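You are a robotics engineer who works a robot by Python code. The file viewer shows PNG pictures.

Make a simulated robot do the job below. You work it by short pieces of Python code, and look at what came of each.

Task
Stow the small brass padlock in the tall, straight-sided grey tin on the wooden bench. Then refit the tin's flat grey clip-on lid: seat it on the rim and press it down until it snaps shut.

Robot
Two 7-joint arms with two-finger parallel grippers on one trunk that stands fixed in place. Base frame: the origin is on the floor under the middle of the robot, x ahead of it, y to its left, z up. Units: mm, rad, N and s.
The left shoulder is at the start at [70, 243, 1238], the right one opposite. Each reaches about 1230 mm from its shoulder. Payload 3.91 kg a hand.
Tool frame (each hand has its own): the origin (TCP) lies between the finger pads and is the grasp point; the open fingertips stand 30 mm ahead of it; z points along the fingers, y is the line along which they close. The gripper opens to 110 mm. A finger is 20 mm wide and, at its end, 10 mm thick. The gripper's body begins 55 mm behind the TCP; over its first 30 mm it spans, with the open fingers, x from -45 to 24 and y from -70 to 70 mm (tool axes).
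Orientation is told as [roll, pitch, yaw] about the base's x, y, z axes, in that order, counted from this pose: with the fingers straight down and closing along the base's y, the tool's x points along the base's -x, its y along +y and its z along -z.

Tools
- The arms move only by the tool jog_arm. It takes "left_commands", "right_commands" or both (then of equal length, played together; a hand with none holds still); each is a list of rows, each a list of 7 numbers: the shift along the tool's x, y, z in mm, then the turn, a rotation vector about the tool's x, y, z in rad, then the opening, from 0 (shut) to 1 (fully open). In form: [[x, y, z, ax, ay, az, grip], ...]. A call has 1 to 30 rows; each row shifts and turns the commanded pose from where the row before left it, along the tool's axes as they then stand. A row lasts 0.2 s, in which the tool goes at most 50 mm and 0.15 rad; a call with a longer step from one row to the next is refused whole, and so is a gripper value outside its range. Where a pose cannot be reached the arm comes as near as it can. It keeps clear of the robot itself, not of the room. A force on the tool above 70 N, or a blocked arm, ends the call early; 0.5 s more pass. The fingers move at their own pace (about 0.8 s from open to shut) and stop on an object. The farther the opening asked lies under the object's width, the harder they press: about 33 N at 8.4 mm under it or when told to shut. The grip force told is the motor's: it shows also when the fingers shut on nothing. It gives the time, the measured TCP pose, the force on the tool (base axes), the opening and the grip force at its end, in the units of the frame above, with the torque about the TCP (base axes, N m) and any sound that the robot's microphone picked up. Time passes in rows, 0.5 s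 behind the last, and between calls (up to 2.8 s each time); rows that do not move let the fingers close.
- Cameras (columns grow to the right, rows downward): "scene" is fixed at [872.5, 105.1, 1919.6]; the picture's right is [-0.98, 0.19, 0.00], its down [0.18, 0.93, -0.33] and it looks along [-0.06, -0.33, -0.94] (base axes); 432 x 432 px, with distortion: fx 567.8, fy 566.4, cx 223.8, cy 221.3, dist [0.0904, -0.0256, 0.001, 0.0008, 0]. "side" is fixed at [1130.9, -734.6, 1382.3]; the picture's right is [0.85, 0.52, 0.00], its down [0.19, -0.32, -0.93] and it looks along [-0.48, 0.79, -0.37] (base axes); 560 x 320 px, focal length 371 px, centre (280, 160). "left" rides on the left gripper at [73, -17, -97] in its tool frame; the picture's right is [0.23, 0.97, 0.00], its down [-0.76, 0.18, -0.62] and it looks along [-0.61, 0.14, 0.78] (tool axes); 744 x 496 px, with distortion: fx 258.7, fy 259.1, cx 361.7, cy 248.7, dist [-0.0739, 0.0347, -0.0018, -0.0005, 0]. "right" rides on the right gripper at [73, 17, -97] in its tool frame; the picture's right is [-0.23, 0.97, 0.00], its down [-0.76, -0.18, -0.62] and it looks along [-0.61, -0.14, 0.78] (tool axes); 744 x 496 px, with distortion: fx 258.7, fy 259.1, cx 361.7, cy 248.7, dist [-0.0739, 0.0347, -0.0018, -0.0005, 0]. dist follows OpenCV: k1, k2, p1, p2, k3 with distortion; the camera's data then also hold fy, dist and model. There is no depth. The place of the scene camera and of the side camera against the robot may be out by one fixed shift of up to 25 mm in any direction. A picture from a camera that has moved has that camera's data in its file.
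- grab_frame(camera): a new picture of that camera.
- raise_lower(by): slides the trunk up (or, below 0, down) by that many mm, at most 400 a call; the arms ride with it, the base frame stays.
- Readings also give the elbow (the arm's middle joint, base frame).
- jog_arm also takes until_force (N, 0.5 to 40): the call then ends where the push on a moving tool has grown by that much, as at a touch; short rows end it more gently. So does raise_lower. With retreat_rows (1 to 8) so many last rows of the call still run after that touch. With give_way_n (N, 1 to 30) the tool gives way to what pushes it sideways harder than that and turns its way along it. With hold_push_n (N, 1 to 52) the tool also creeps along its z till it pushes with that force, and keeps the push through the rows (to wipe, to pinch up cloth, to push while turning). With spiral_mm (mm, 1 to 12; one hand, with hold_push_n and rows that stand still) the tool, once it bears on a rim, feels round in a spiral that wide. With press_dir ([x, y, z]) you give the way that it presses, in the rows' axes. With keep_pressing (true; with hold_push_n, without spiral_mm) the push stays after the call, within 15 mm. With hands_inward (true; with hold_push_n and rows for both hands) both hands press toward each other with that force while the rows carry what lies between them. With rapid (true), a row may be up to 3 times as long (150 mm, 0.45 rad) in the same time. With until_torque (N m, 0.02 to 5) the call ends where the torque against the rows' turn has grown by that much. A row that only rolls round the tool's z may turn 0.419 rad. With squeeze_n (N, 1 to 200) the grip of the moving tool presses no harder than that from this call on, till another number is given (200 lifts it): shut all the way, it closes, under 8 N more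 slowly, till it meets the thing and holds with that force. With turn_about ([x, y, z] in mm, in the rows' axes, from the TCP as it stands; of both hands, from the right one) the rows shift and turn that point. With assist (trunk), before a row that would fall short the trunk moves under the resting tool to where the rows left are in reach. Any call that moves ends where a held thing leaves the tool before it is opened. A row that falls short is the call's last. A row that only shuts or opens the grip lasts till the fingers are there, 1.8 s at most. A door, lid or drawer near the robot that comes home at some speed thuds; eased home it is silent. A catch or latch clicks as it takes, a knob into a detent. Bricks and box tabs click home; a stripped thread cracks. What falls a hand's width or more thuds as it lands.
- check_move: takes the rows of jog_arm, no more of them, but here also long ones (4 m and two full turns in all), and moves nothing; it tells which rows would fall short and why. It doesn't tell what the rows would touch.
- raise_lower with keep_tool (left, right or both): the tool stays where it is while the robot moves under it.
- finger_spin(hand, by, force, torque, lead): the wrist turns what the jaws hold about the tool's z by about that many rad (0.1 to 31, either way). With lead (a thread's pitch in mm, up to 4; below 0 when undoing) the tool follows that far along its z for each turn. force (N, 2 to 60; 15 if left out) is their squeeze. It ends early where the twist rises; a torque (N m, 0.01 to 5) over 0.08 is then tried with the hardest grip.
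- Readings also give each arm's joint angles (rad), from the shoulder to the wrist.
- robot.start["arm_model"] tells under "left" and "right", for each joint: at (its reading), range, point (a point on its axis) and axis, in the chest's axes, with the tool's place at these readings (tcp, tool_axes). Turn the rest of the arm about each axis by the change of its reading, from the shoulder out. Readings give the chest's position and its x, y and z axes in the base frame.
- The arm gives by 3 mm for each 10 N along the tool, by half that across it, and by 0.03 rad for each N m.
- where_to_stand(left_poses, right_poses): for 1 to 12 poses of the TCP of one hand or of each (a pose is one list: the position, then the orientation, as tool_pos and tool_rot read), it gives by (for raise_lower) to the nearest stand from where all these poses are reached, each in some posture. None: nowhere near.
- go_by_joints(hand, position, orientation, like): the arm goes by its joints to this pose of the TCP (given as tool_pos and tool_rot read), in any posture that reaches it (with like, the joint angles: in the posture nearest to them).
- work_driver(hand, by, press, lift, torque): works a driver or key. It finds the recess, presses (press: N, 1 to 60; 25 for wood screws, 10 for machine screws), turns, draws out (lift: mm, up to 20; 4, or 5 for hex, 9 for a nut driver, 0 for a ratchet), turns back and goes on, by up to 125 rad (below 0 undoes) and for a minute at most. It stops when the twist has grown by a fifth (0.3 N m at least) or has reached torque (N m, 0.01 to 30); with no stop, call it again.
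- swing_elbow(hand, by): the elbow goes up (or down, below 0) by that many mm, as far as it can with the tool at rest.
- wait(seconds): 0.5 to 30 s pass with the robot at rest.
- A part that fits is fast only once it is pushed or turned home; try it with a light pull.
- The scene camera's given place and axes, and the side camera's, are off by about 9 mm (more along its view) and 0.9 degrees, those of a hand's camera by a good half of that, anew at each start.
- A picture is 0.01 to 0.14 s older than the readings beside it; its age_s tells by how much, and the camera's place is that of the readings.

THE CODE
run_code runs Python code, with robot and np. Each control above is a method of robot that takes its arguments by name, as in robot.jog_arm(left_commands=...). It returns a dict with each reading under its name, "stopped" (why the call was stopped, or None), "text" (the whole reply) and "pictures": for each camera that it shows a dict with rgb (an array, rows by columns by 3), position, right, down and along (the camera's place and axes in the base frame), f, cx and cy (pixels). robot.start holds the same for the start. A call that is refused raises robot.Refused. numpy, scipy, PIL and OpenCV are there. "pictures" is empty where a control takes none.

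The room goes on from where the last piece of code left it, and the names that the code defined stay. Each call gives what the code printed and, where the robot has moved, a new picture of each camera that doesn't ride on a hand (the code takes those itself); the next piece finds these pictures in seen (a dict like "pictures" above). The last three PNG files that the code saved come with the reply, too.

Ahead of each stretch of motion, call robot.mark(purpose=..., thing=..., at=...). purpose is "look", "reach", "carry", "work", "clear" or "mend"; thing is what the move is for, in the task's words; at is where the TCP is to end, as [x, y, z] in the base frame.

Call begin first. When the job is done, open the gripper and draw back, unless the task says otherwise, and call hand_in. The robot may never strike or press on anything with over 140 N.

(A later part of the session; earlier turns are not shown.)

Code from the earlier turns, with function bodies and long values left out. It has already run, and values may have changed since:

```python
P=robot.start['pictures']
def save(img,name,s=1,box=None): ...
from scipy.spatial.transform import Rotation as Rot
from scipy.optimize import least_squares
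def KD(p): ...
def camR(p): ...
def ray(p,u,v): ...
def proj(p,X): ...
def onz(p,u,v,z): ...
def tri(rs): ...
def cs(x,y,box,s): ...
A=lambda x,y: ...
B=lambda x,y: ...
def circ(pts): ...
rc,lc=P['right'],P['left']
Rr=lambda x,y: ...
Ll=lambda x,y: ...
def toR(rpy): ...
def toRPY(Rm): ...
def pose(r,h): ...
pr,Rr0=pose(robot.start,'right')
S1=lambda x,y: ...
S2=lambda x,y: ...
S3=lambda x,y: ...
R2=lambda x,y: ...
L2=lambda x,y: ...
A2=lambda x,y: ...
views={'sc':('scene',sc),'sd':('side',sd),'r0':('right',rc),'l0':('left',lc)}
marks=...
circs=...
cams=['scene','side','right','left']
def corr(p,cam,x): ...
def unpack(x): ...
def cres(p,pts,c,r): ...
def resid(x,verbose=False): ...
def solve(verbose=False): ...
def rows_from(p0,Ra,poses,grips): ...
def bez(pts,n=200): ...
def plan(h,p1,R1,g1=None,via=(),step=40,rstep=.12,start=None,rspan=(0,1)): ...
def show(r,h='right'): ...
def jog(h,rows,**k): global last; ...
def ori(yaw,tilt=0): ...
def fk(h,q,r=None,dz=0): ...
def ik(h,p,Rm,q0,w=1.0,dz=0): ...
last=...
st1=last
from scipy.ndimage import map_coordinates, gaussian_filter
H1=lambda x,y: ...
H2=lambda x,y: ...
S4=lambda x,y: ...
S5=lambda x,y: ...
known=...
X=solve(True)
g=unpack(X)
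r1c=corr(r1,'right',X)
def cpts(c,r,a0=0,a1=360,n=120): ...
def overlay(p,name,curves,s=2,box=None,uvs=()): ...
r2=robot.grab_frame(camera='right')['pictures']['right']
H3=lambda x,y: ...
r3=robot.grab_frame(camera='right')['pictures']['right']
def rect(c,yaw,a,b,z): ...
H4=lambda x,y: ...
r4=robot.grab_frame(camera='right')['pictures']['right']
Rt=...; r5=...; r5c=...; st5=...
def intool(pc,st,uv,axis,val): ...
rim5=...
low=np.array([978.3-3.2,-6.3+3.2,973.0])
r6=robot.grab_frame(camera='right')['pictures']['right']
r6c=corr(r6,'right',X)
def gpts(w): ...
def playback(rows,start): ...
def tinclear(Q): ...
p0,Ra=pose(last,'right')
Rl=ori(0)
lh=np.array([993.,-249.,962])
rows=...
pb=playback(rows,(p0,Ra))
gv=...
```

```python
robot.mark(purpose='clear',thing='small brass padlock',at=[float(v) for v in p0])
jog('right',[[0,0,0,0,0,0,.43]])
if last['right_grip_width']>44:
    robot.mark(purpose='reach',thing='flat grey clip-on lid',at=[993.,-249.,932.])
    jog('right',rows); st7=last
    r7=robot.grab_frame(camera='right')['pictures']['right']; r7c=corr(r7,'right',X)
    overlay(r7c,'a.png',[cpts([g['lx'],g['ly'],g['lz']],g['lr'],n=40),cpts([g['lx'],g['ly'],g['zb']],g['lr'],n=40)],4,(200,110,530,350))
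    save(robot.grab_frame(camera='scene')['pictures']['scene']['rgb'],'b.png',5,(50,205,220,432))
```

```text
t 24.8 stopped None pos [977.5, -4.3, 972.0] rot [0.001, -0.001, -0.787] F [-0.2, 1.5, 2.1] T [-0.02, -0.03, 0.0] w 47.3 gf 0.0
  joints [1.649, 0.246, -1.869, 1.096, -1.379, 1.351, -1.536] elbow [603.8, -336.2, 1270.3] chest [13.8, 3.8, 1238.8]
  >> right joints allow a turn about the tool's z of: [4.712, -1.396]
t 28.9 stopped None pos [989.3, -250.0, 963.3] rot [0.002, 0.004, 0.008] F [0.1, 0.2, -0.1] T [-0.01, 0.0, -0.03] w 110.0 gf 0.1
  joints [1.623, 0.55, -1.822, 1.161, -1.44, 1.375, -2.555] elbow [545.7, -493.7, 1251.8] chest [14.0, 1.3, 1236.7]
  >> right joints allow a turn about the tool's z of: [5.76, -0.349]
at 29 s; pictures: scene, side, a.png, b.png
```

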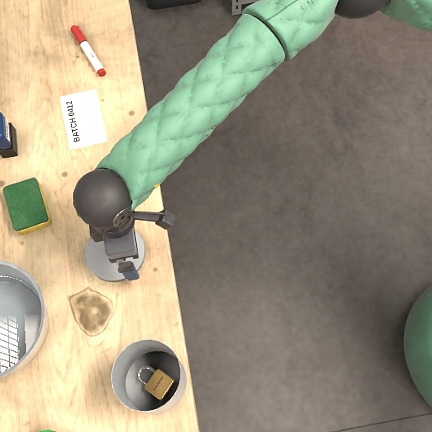

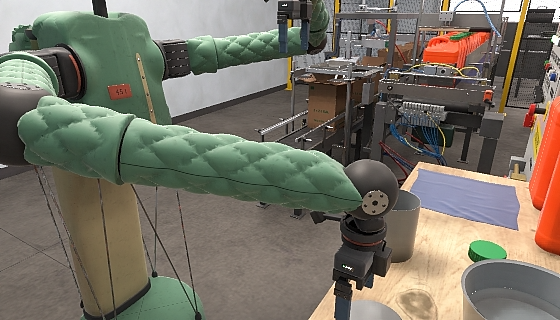

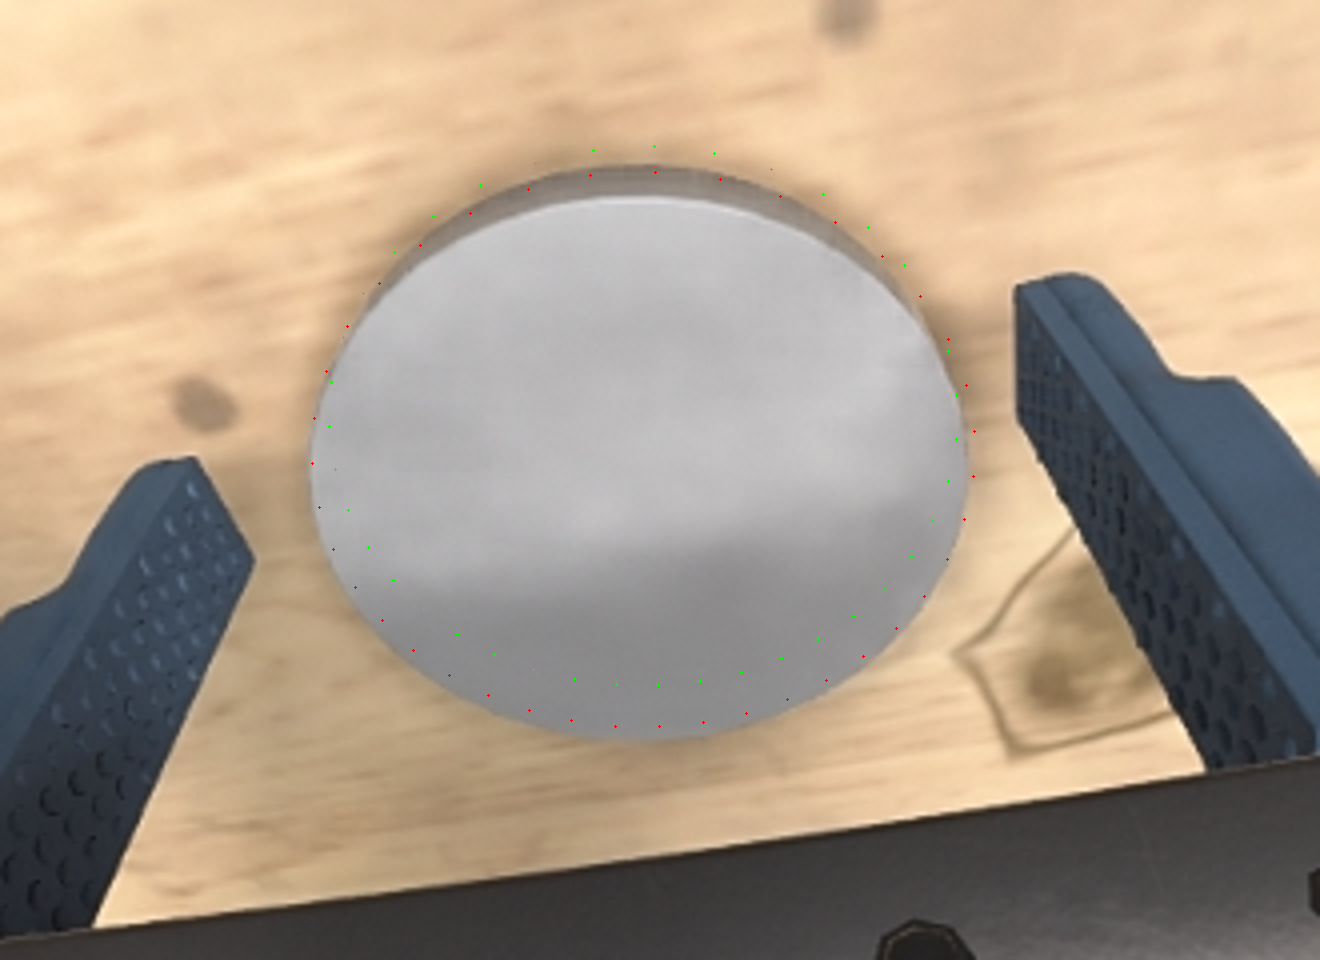

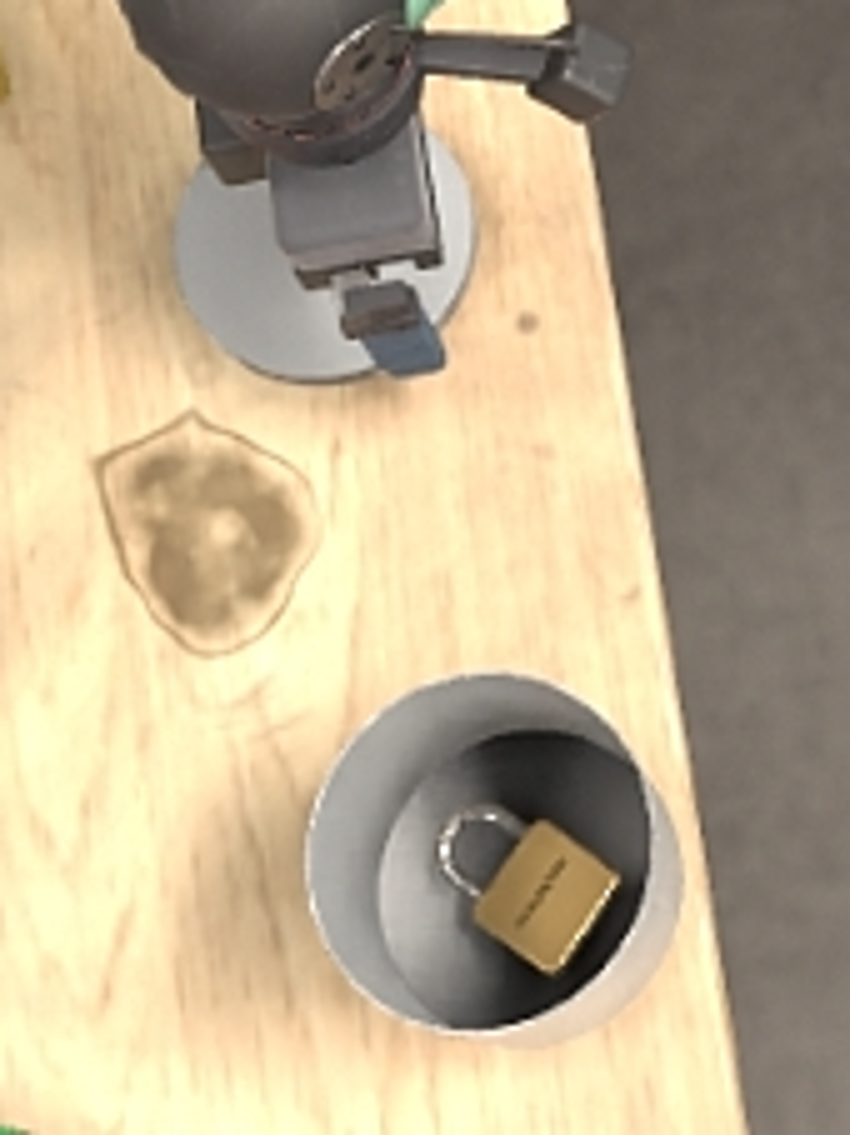

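```python
H7=lambda x,y: cs(x,y,(200,110),4); H6=lambda x,y: cs(x,y,(0,0),1.6)
for k,p in dict(r2=r2,r3=r3,r4=r4,r5=r5,r6=r6,r7=r7).items(): views[k]=('right',p)
marks['k1'].update(r3=H4(100,649),r4=H4(22,682),r7=H7(846,17)); marks['k2'].update(r7=H7(205,405))
marks['s1'].update(r3=H4(566,860),r7=H7(954,655)); marks['s2'].update(r3=H4(718,887),r7=H7(1013,755))
marks['k7']={'r1':H2(747,200),'r2':H3(341,110),'r3':H4(155,121),'r4':H4(33,64)}
lid7=[H7(*q) for q in [(310,475),(340,360),(420,265),(530,210),(640,197),(760,216),(870,276),(945,370),(968,465),(935,590),(850,680),(750,727),(640,740),(520,722),(410,668),(335,580)]]
circs['lid']['r7']=lid7
circs['lidb']['r7']=[H7(*q) for q in [(430,232),(530,181),(640,164),(750,180),(850,234)]]
circs['rim']['r5']=rim5
circs['rim']['r6']=[H6(*q) for q in [(244,525),(270,463),(340,415),(440,386),(540,378),(640,388),(730,415),(800,457)]]
circs['base']['r6']=[H6(*q) for q in [(490,192),(530,173),(570,168),(610,176),(650,200)]]
circs['base']['r2']=[H3(*q) for q in [(618,5),(690,90),(780,137),(870,148),(960,135)]]
circs['base']['r3']=[H4(*q) for q in [(445,8),(530,78),(650,105),(760,84),(860,15)]]
# snap rough points to the picture's edges
def snap(p,pts,cen,mode='edge',w=2.0):
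    im=gaussian_filter(p['rgb'].astype(float),(.6,.6,0)); out=[]
    for uv in pts:
        uv=np.array(uv); n=uv-cen; n/=np.linalg.norm(n); t=np.array([-n[1],n[0]]); s=np.arange(-w,w+.01,.05)
        prof=np.mean([[map_coordinates(im[...,c],[(uv[1]+s*n[1]+k*t[1]),(uv[0]+s*n[0]+k*t[0])],order=3,mode='nearest') for c in range(3)] for k in (-1,0,1)],0)
        v=np.linalg.norm(np.gradient(prof,axis=1),axis=0) if mode=='edge' else prof.sum(0)
        i=v.argmax()
        if 0<i<len(s)-1: out.append(tuple(uv+s[i]*n))
    return out
for v in ('r1','r7'):
    pts=circs['lid'][v]; circs['lid'][v]=snap(views[v][1],pts,np.mean(pts,0)); print(v,len(pts),len(circs['lid'][v]))
HV=['r0','r1','r2','r3','r4','r5','r6','r7']
tips={(10,-55):H7(196,456),(-10,-55):H7(256,560),(10,55):H7(1014,286),(-10,55):H7(1017,420)}
def resid2(y,verbose=False):
    nm=36+2*len(marks); x=y[:nm]; dv=y[nm:nm+6*len(HV)].reshape(-1,6); tw,tz_,ty_=y[-3:]
    g=unpack(x); V={k:corr(p,c,x) for k,(c,p) in views.items()}; res=[]
    for k,d in zip(HV,dv):
        V[k]['position']=V[k]['position']+d[:3]; Rn=Rot.from_rotvec(d[3:]/1000).as_matrix()@camR(V[k]); V[k]['right'],V[k]['down'],V[k]['along']=Rn.T
        res+=list(d/[.5,.5,.5,2,2,2])
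    for i,c in enumerate(cams):
        s=np.array([5,5,8,9,9,9.])*(1 if i<2 else .6); res+=list(x[6*i:6*i+6]/s)
    res+=list(x[24:27]/14); res+=[tw/1,tz_/.7,ty_/.4]
    for c,Xk,uv in known:
        if c!='right': res+=list((proj(corr(P[c],c,x),Xk)[0]-uv)/1.0)
    rcc=corr(rc,'right',x)
    for (a,b),uv in tips.items():
        e=proj(rcc,pr+Rr0@[a+np.sign(a)*tw,b+np.sign(b)*ty_,30+tz_])[0]-uv; res+=list(e/.5)
        if verbose: print('tip',e)
    for j,(m,ob) in enumerate(marks.items()):
        Xm=[*x[36+2*j:38+2*j],g['zb']]
        for v,uv in ob.items():
            e=proj(V[v],Xm)[0]-uv; res+=list(e/.5)
            if verbose and np.abs(e).max()>.7: print(m,v,e)
    C={'rim':([g['tx'],g['ty'],g['tz']],g['tr']),'base':([g['tx'],g['ty'],g['zb']],g['tr']+.4),'lid':([g['lx'],g['ly'],g['lz']],g['lr']),'lidb':([g['lx'],g['ly'],g['zb']],g['lr'])}
    for n,ob in circs.items():
        for v,pts in ob.items():
            e=np.array(cres(V[v],pts,*C[n])); res+=list(e/.5)
            if verbose: print(n,v,e)
    return (np.array(res),V) if verbose else np.array(res)
y0=np.r_[X,onz(r1c,*marks['k7']['r1'],900)[:2],np.zeros(6*len(HV)+3)]
sol=least_squares(resid2,y0,loss='soft_l1',max_nfev=25); Y=sol.x; _,V=resid2(Y,True)
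X=Y[:36+2*len(marks)]; g=unpack(X); print(X[:24].reshape(4,6),X[24:27],{k:round(float(v),1) for k,v in g.items()}); print(Y[len(X):-3].reshape(-1,6),Y[-3:])
r7c=corr(r7,'right',X); print(circ([onz(r7c,*q,g['lz']) for q in circs['lid']['r7']]))
for k,uv in tips.items(): print(k,intool(r7c,st7,uv,2,30))
```

```text
r1 12 12
r7 16 16
tip [-0.17 -0.27]
tip [0.24 0.31]
tip [0.07 0.3 ]
tip [-0.35 -0.32]
k1 r7 [ 0.11 -0.86]
p3 r0 [-0.18 -0.81]
s2 r0 [ 0.9 -0.1]
s2 r3 [-2.02  0.15]
s2 r7 [0.85 0.54]
k7 r3 [0.85 0.1 ]
rim sc [ 0.16 -0.2  -0.34 -0.21 -0.25  0.12 -0.09 -0.73 -0.18 -0.05 -0.35 -0.4 ]
rim sd [ 0.34 -0.59 -0.09  0.16  0.11 -0.05 -0.05 -0.12  0.14  0.18]
rim l0 [ 0.08 -0.02 -0.4 ]
rim r1 [ 0.83 -0.64  0.03  0.07  0.26  0.25 -0.71]
rim r5 [-0.29  0.88  0.08 -0.12  0.03  0.    0.19 -0.14 -0.14  0.16]
rim r6 [ 0.23  0.28 -0.29 -0.37  0.22  0.36  0.09 -0.29]
base sd [-0.04 -0.39 -0.48 -0.67 -0.63  0.29]
base l0 [-0.31 -0.26 -0.38]
base sc [-0.15  0.27  0.66  0.07]
base r1 [-0.91 -0.52 -0.65 -0.15 -0.05]
base r6 [-0.79 -0.47  0.13  0.31  0.22]
base r2 [ 0.68  0.68 -0.08 -0.81  0.47]
base r3 [-0.83  0.44 -0.13  0.67 -0.1 ]
lid sc [ 0.15  0.21  0.51 -0.17 -0.18 -0.06 -0.17 -0.14  0.06 -0.05 -0.41 -0.15]
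lid r0 [-0.21 -0.07  0.29  0.37  0.06  0.03 -0.47 -0.75 -0.16  0.04 -0.13]
lid l0 [-0.43 -0.93  0.05  0.36  0.28  0.01 -0.43 -0.12 -0.03]
lid sd [ 0.19 -1.01 -0.72 -0.06  0.31 -0.17]
lid r1 [-0.12 -0.07 -0.08  0.26  0.05 -0.35 -0.21 -0.04 -0.24  1.    0.79 -0.05]
lid r7 [-0.19 -0.38  0.18 -0.15 -0.17 -0.16  0.03 -0.33  0.11  0.    0.09  0.61
  0.01  0.05  0.41 -0.18]
lidb r7 [0.32 0.13 0.2  0.57 0.33]
[[ 0.99 -0.94  5.76 17.71 -7.1  -4.5 ]
 [ 2.12 -2.56 -1.64  2.91  0.82 -1.42]
 [ 4.08 -2.97  5.93  2.93  8.89 -4.37]
 [ 3.22 -1.95 -7.61  6.86  6.91  2.51]] [ 2.31 -0.19  8.64] {'zb': 898.6, 'tx': 978.5, 'ty': -6.4, 'tr': 52.5, 'tz': 1025.5, 'lx': 1019.8, 'ly': -250.4, 'lr': 55.0, 'lz': 912.0}
[[-0.01  0.02  0.11  1.56 -0.62 -1.14]
 [ 0.6  -0.18  0.02 -1.82 -5.03  0.11]
 [ 0.25  0.35  0.32  0.99 -0.39  0.18]
 [-0.38  0.01 -0.7   0.33  0.22 -0.55]
 [-0.32  0.07  1.08  0.22  1.75  0.75]
 [ 0.17 -0.31  0.01 -0.76 -0.29  0.  ]
 [ 0.34 -0.13 -0.98  0.35  1.74  0.24]
 [-1.21  0.21  0.04  0.58  1.02  1.58]] [-0.34 -0.23  0.46]
(array([1021.39, -250.88,   55.15]), np.float64(0.19355147175850582))
(10, -55) [  7.63 -55.22  30.  ]
(-10, -55) [-11.26 -55.29  30.  ]
(10, 55) [ 7.72 55.73 30.  ]
(-10, 55) [-12.07  55.94  30.  ]
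at 29 s; pictures: none, as the robot has not moved
```

```python
Mc=Rr0.T@camR(rc); mc=Rr0.T@(rc['position']-pr)
def picpose(p):
    Rm=Rot.from_matrix(camR(p)@Mc.T).as_matrix(); return p['position']-Rm@mc,Rm
def hand():
    p=robot.grab_frame(camera='right')['pictures']['right']; return p,corr(p,'right',X),picpose(p)
print(picpose(r7)[0])
r8,r8c,(p0,Ra)=hand(); print(p0,toRPY(Ra).tolist())
def fitlid(pc,c,r,a0=0,a1=345,n=24,w=3):
    pts=proj(pc,cpts(c,r,a0,a1,n)); pts=snap(pc,pts,proj(pc,c)[0],w=w); return circ([onz(pc,*q,c[2]) for q in pts]),len(pts)
(fl,e),n=fitlid(r8c,[1021.4,-250.9,912],55.1); print(fl,e,n)
if e<.6 and n>18:
    tg=np.array([fl[0]-24,fl[1],932.8])
    rows=plan('right',tg,ori(0),1,via=[[p0[0],tg[1],934]],step=6,start=(p0,Ra))
    robot.mark(purpose='reach',thing='flat grey clip-on lid',at=[float(v) for v in tg])
    jog('right',rows,until_force=4); print(tg)
    r9,r9c,(p0,Ra)=hand(); print(p0)
    overlay(r9c,'a.png',[cpts([fl[0],fl[1],912],55.1,n=40),cpts([fl[0],fl[1],899],55.1,n=40)],4,(200,110,530,350))
```

```text
[ 991.21 -249.83  963.19]
[ 991.21 -249.83  963.19] [0.004346072058177841, 0.0036867260190471818, 0.006851412788043119]
[1021.41 -250.95   55.2 ] 0.1928514394429427 24
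t 31.0 stopped None pos [996.0, -250.5, 931.8] rot [0.001, -0.005, -0.003] F [-0.3, 0.6, 0.9] T [0.0, 0.03, 0.02] w 110.0 gf 0.1
  joints [1.607, 0.529, -1.859, 1.124, -1.431, 1.328, -2.564] elbow [554.6, -485.7, 1240.8] chest [12.1, 1.3, 1233.4]
  >> right joints allow a turn about the tool's z of: [5.585, -0.349]
[ 997.41 -250.95  932.8 ]
[ 998.44 -250.64  932.07]
at 31 s; pictures: scene, side, a.png
```

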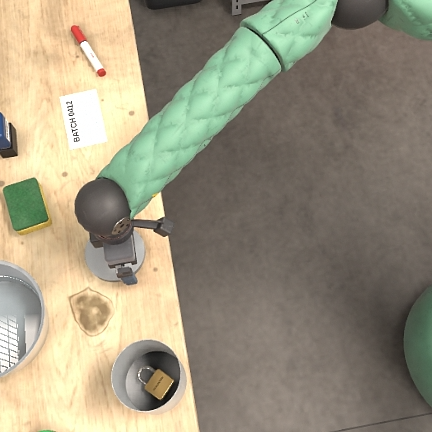

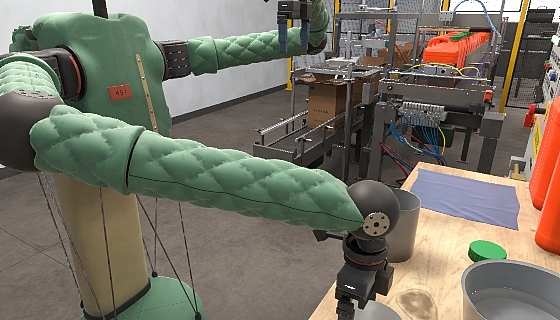

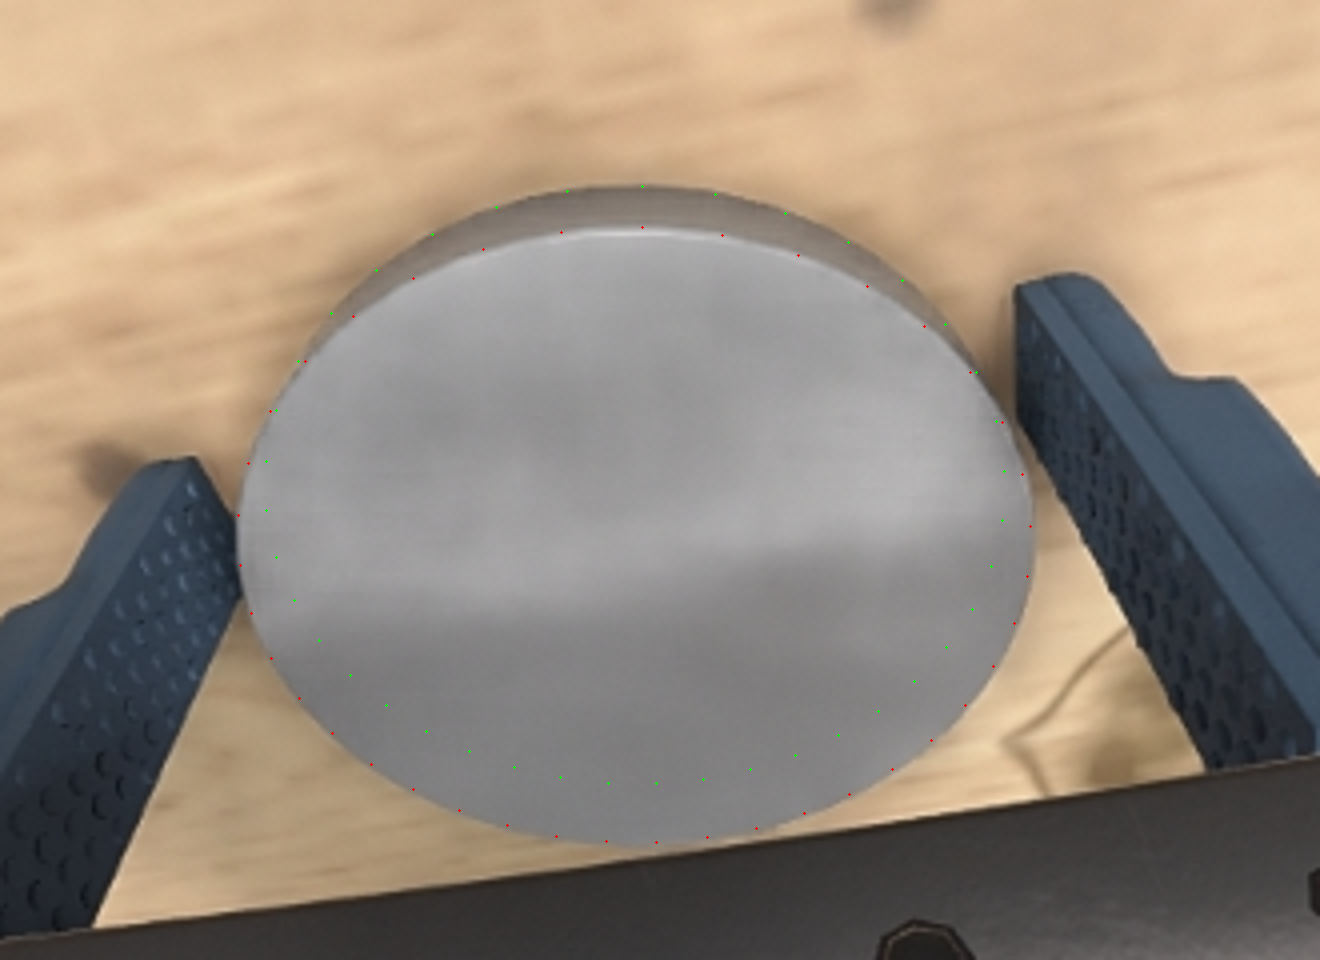

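```python
print(fitlid(r9c,[fl[0],fl[1],912],55.1))
jog('right',[[0,0,0,0,0,0,0.]],squeeze_n=20)
r10,r10c,(pG,RG)=hand(); print(pG,toRPY(RG).tolist())
print(fitlid(r10c,[fl[0],fl[1],912],55.1,w=4))
overlay(r10c,'a.png',[cpts([fl[0],fl[1],912],55.1,n=40),cpts([fl[0],fl[1],899],55.1,n=40)],4,(200,110,530,350))
```

```text
((array([1022.31, -251.05,   55.83]), np.float64(0.5516467236301311)), 24)
t 31.6 stopped None pos [996.2, -250.8, 931.6] rot [0.001, -0.003, -0.001] F [-0.8, -0.9, 0.5] T [0.01, 0.03, 0.02] w 106.9 gf 17.4
  joints [1.606, 0.527, -1.859, 1.121, -1.429, 1.33, -2.566] elbow [554.6, -485.7, 1240.8] chest [12.1, 1.4, 1233.4]
  >> right joints allow a turn about the tool's z of: [5.585, -0.349]
[ 998.67 -250.93  931.84] [1.37603517943585e-05, -0.0013042168654253672, 0.0001906339601815829]
((array([1022.32, -251.19,   55.75]), np.float64(0.3428970221123025)), 22)
at 32 s; pictures: scene, side, a.png
```

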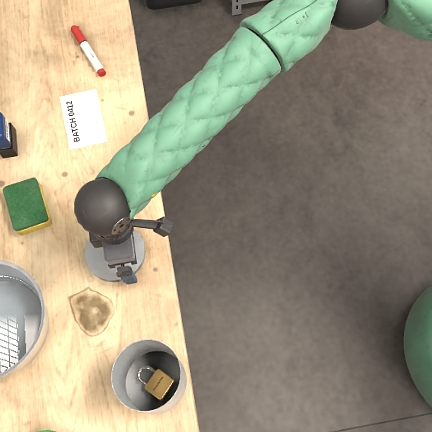

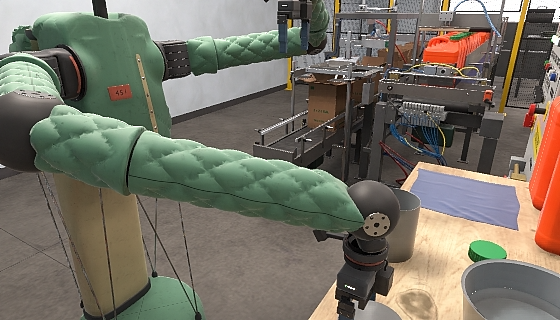

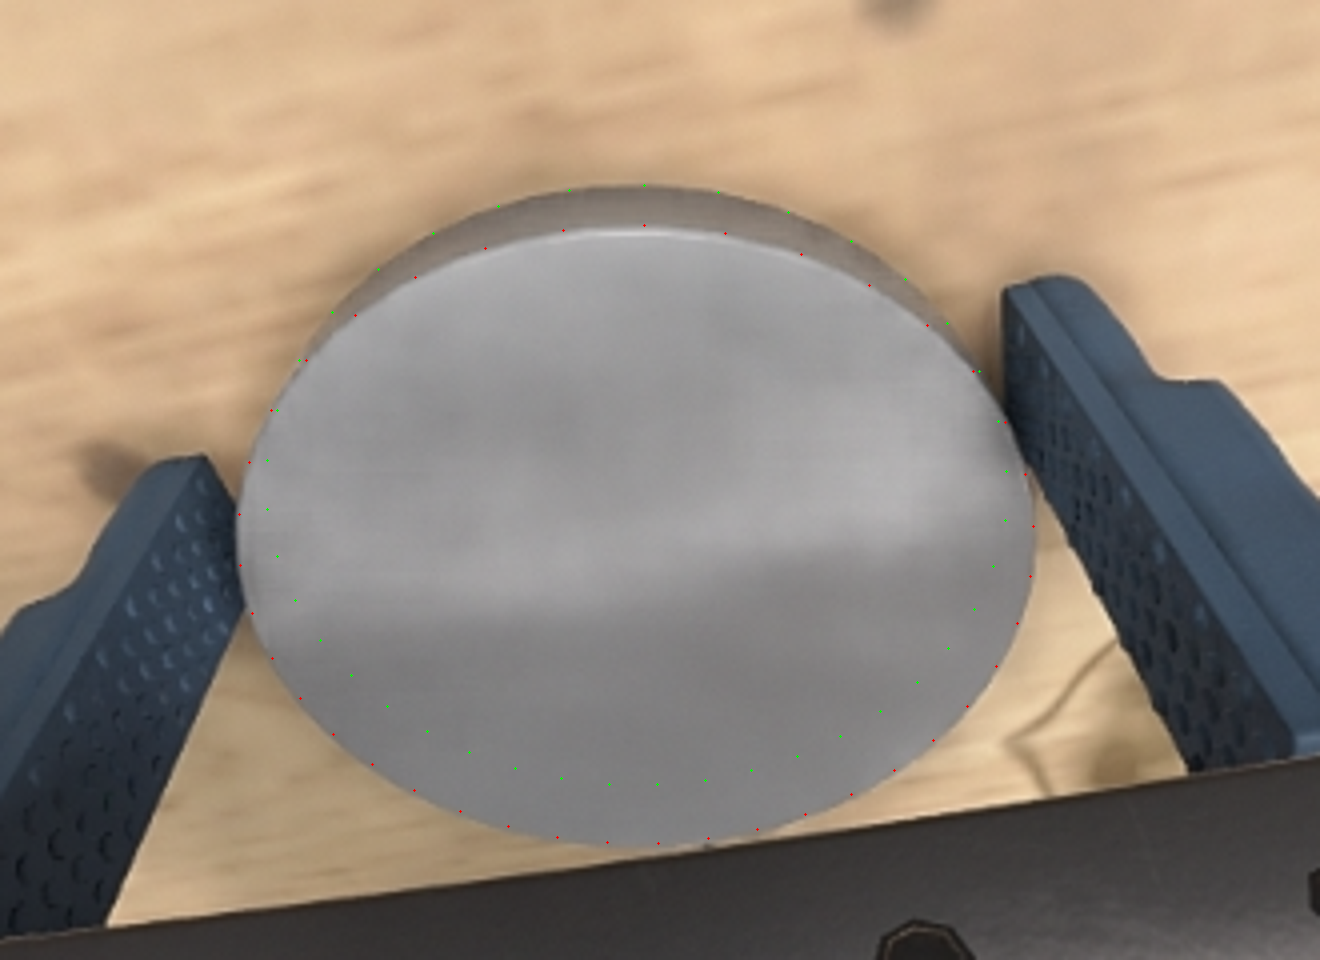

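```python
robot.mark(purpose='carry',thing='flat grey clip-on lid',at=[955.5,-6.4,1048.])
rows=plan('right',pG+[0,0,25],RG,0,step=10,start=(pG,RG))
jog('right',rows)
r11,r11c,(p0,Ra)=hand(); print(p0,toRPY(Ra).tolist())
lidT=RG.T@(np.array([1021.6,-251.1,912.6])-pG); print(lidT)
print(fitlid(r11c,p0+Ra@lidT,55.1,w=4),p0+Ra@lidT)
save(np.hstack([r10['rgb'][130:340,230:490],r11['rgb'][130:340,230:490]]),'a.png',3)
save(robot.grab_frame(camera='side')['pictures']['side']['rgb'],'b.png',8,(315,240,435,320))
```

```text
t 33.0 stopped None pos [996.0, -249.5, 956.3] rot [0.001, -0.003, -0.001] F [0.6, 0.7, -1.3] T [-0.02, 0.03, -0.02] w 106.9 gf 17.7
  joints [1.63, 0.536, -1.85, 1.136, -1.424, 1.358, -2.56] elbow [556.0, -489.6, 1253.2] chest [12.2, 1.3, 1233.4]
  >> right joints allow a turn about the tool's z of: [5.585, -0.349]
[ 997.64 -250.96  955.37] [0.0013658849705982016, -0.0006632483066946193, -0.0032624788555683944]
[-22.9   -0.17  19.27]
((array([1021.22, -251.12,   55.65]), np.float64(0.8525255517063377)), 24) [1020.56 -251.18  936.11]
at 33 s; pictures: scene, side, a.png, b.png
```

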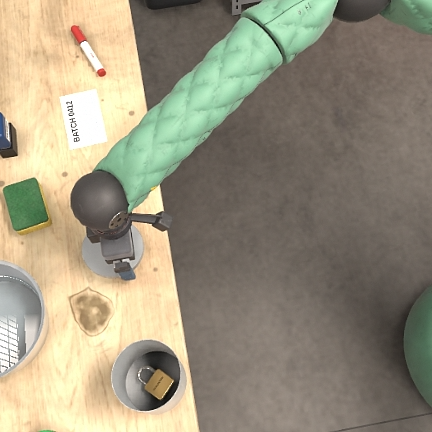

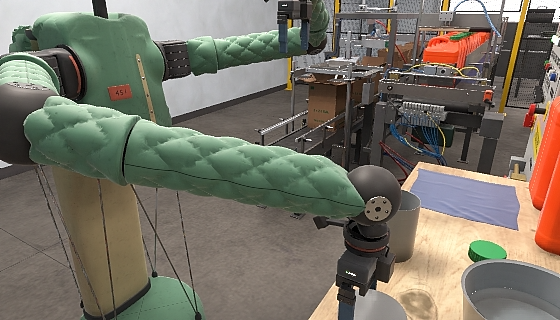

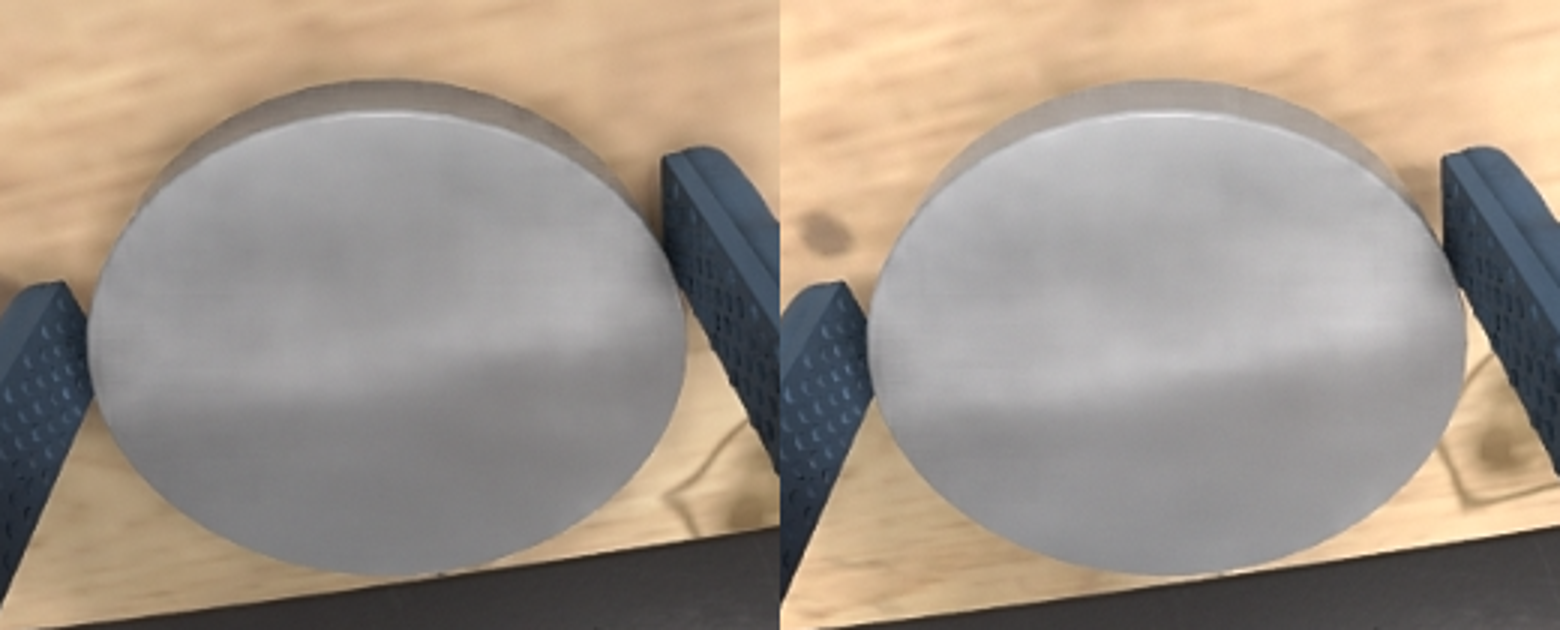

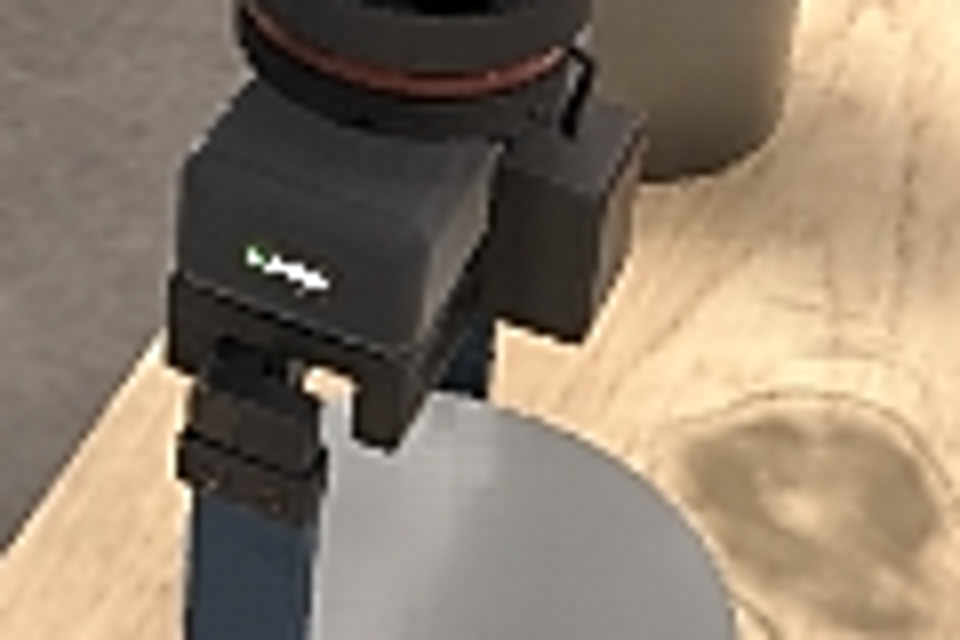

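```python
hv=np.array([978.7-22.9,-6.3,1083.])
rows=plan('right',hv,ori(0),0,via=[p0+[0,0,140],[975,-170,1115],hv+[0,-25,25]],step=30,start=(p0,Ra))
for p,Rm,_ in playback(rows,(p0,Ra)):
    Q=np.vstack([gpts(107),cpts([-23,0,32.5],55,n=36)])@Rm.T+p; print(p,round(tinclear(Q),1))
t=robot.check_move(right_commands=rows)['text']; print(t)
if t.startswith('every'):
    jog('right',rows)
    r12,r12c,(p0,Ra)=hand(); print(p0,toRPY(Ra).tolist())
    sd12=robot.grab_frame(camera='side')['pictures']['side']; sd12c=corr(sd12,'side',X)
    lc_=p0+Ra@lidT; print(lc_)
    cur=[cpts([g['tx'],g['ty'],g['tz']],g['tr'],n=40),cpts([g['tx'],g['ty'],g['zb']],g['tr']+.4,n=40),cpts(lc_,55.1,n=40),cpts(lc_-[0,0,13],55.1,n=40)]
    overlay(r12c,'a.png',cur,4,(200,70,530,350)); overlay(sd12c,'b.png',cur,9,(345,150,445,270))
```

```text
[ 997.6  -250.81  964.67] 119.7
[ 997.15 -249.14  987.17] 118.0
[ 995.65 -243.3  1015.73] 115.0
[ 992.88 -231.89 1042.41] 104.3
[ 988.82 -214.   1065.03] 92.0
[ 983.88 -190.67 1081.79] 72.8
[ 978.65 -164.14 1092.74] 55.0
[ 973.5  -136.1  1099.04] 44.3
[ 968.62 -107.43 1101.77] 42.3
[ 964.11  -78.57 1101.56] 42.2
[ 960.08  -49.8  1098.51] 39.0
[ 957.1   -24.59 1092.61] 33.1
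[ 955.93  -10.39 1086.22] 26.7
[ 955.8   -6.3 1083. ] 23.6
every row is in reach
t 36.3 stopped None pos [956.0, -5.2, 1081.9] rot [0.001, -0.003, -0.001] F [0.3, 1.0, -0.5] T [-0.01, 0.0, 0.01] w 106.9 gf 17.0
  joints [1.735, 0.297, -1.77, 1.19, -1.377, 1.482, -2.267] elbow [591.2, -366.3, 1317.0] chest [12.9, 2.6, 1236.0]
  >> right joints allow a turn about the tool's z of: [5.585, -0.698]
[ 956.04   -7.07 1082.55] [0.00032413363998071057, -0.0014557260369170155, -0.001997431118073454]
[ 978.98   -7.28 1063.31]
at 36 s; pictures: scene, side, a.png, b.png
```

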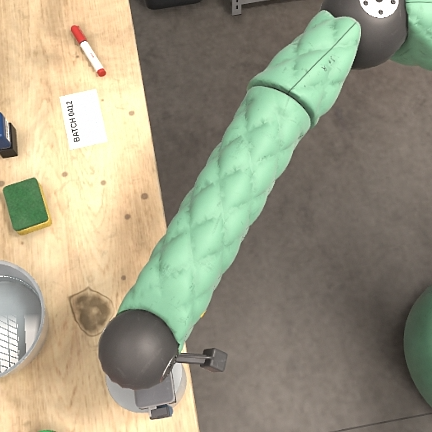

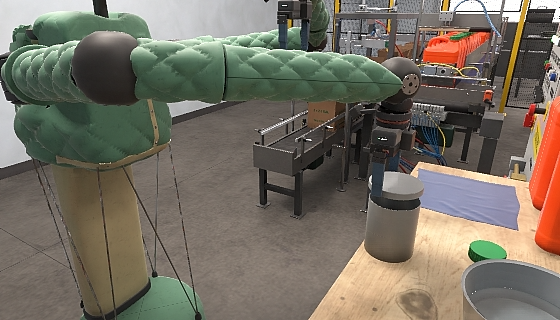

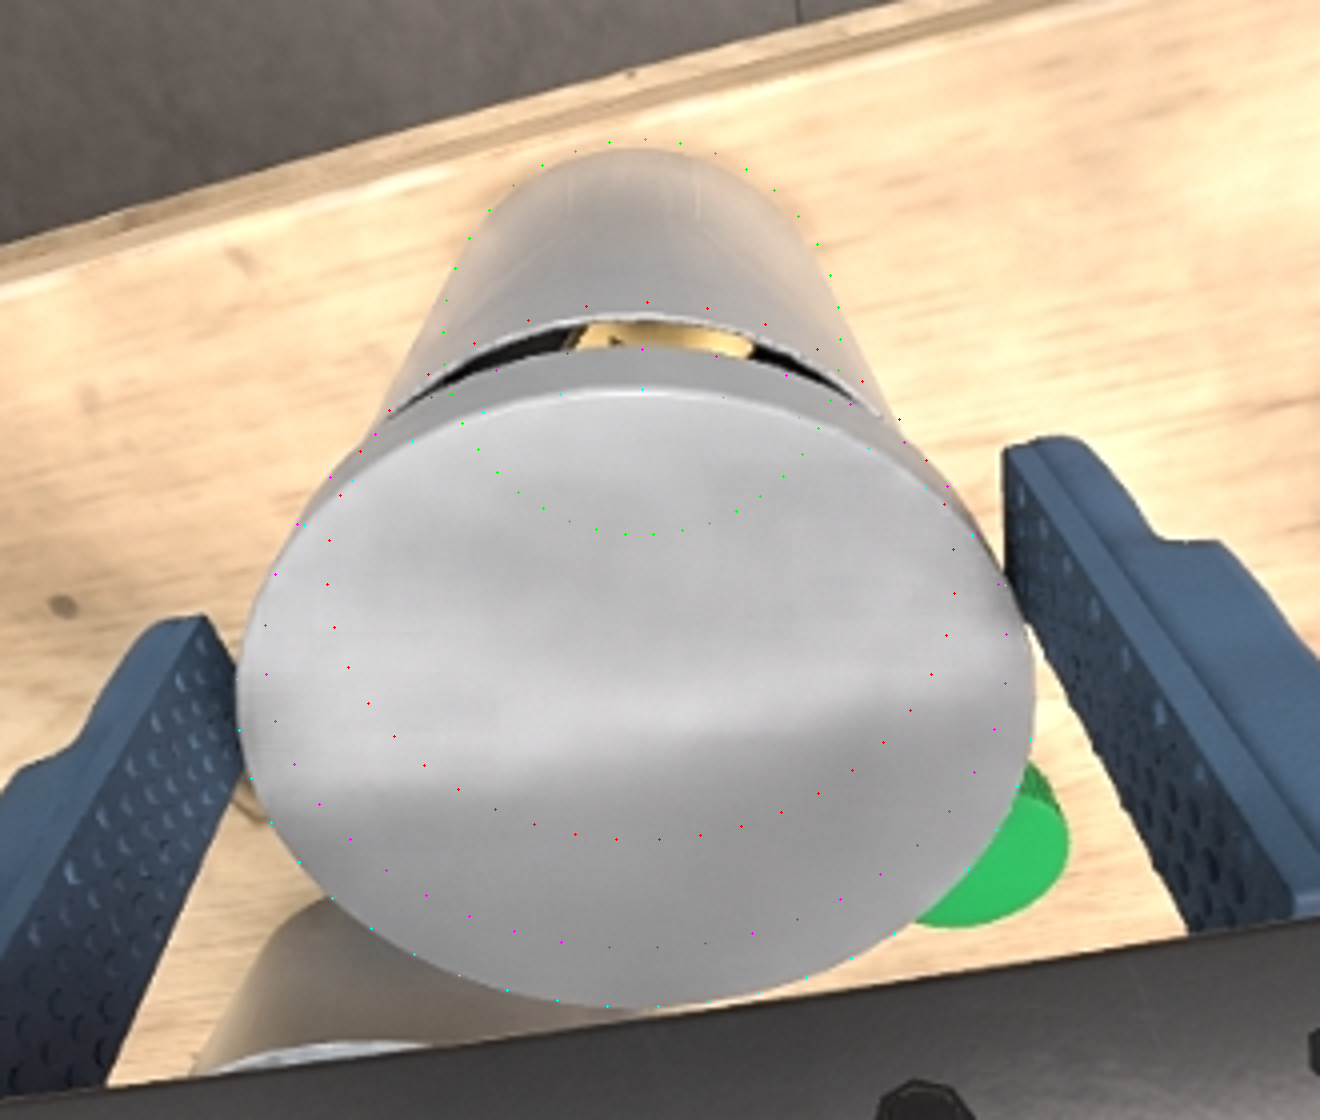

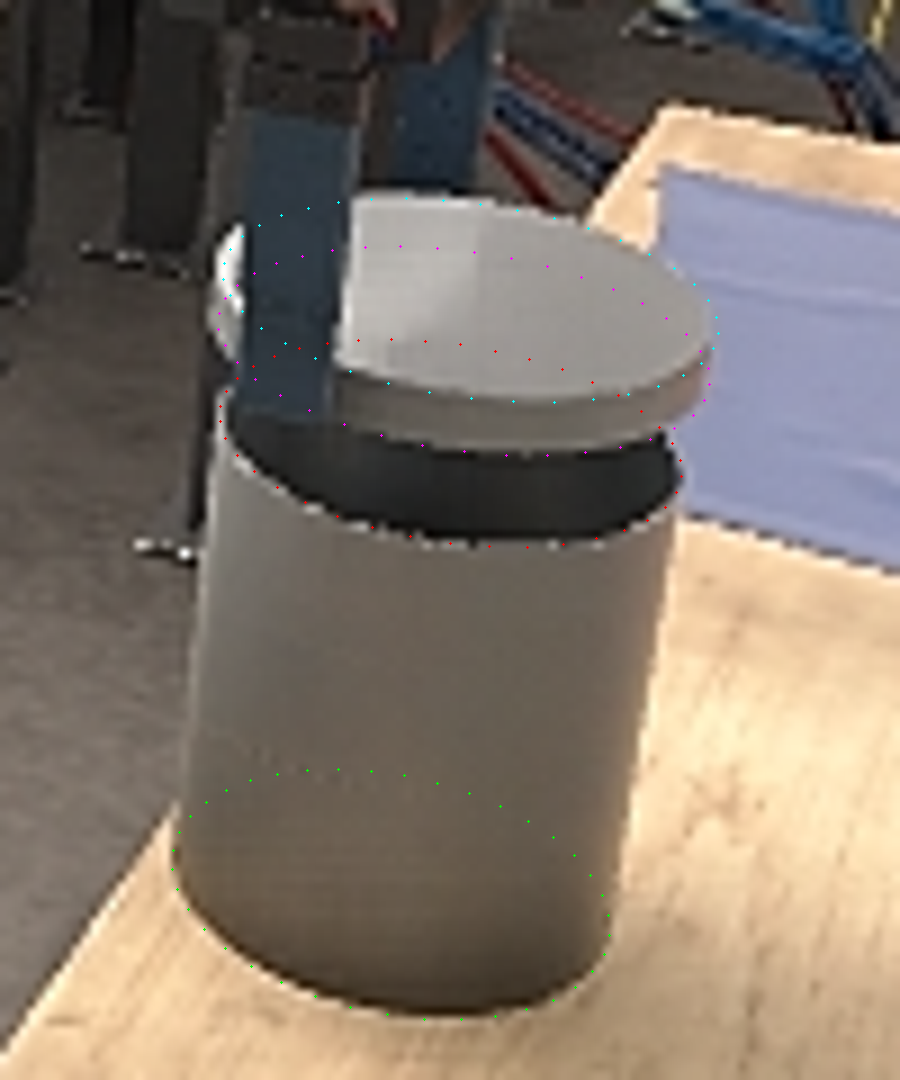

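```python
H12=lambda x,y: cs(x,y,(200,70),4)
def fitc(pc,pts,z,r,c0):
    Q=np.array([onz(pc,*q,z)[:2] for q in pts]); s=least_squares(lambda c: np.linalg.norm(Q-c,axis=1)-r,c0,loss='soft_l1',f_scale=.3); return s.x,np.std(s.fun),len(pts)
c0=np.array([980.5,-6.8,g['tz']])
pts=snap(r12c,proj(r12c,cpts(c0,52.5,118,215,25)),proj(r12c,c0)[0],mode='ridge',w=2)
for z in (1024.5,1025.5,1026.5): print('rim',z,fitc(r12c,pts,z,52.5,c0[:2]))
pb_=snap(r12c,proj(r12c,cpts(lc_-[0,0,13],55.1,135,200,14)),proj(r12c,lc_)[0],w=1.5); print('lid bottom',fitc(r12c,pb_,lc_[2]-13,55.1,lc_[:2]))
pt_=snap(r12c,proj(r12c,cpts(lc_,55.1,0,350,36)),proj(r12c,lc_)[0],w=2); print('lid top',fitc(r12c,pt_,lc_[2],55.1,lc_[:2]),circ([onz(r12c,*q,lc_[2]) for q in pt_]))
# side camera, averaged
im=np.mean([robot.grab_frame(camera='side')['pictures']['side']['rgb'].astype(float) for i in range(4)],0).astype(np.uint8); sd12c['rgb']=im
ps=snap(sd12c,proj(sd12c,cpts(lc_-[1.5,0,0],55.1,-90,125,30)),proj(sd12c,lc_)[0],w=2)+snap(sd12c,proj(sd12c,cpts(lc_-[1.5,0,0],55.1,170,195,5)),proj(sd12c,lc_)[0],w=2)
s=least_squares(lambda c:cres(sd12c,ps,[c[0],lc_[1],c[1]],55.1),[979,1063],loss='soft_l1',f_scale=.3); print('side lid',s.x,np.std(s.fun))
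cb=np.array([g['tx'],g['ty'],g['zb']])
pq=snap(sd12c,proj(sd12c,cpts(cb,53,-165,10,30)),proj(sd12c,cb)[0],w=2)
s=least_squares(lambda c:cres(sd12c,pq,[c[0],g['ty'],c[1]],c[2]),[979,900,53],loss='soft_l1',f_scale=.3); print('side base',s.x,np.std(s.fun))
overlay(r12c,'a.png',[],7,(270,130,450,200),uvs=[pts,pb_,pt_]); overlay(sd12c,'b.png',[],9,(345,150,445,270),uvs=[ps,pq])
sc12=corr(robot.grab_frame(camera='scene')['pictures']['scene'],'scene',X); overlay(sc12,'c.png',cur,8,(90,330,200,432))
```

```text
rim 1024.5 (array([980.27,  -7.56]), np.float64(0.29719339240964304), 18)
rim 1025.5 (array([979.98,  -7.54]), np.float64(0.3147712809897849), 18)
rim 1026.5 (array([979.69,  -7.52]), np.float64(0.33435961494288563), 18)
lid bottom (array([978.48,  -7.03]), np.float64(0.07075209413539703), 13)
lid top (array([978.98,  -7.23]), np.float64(0.31977792131757404), 33) (array([979.1 ,  -7.22,  55.34]), np.float64(0.3082253938300491))
side lid [ 977.97 1064.15] 0.594591303948118
side base [978.37 899.6   52.79] 0.15076459094591016
at 36 s; pictures: a.png, b.png, c.png
```

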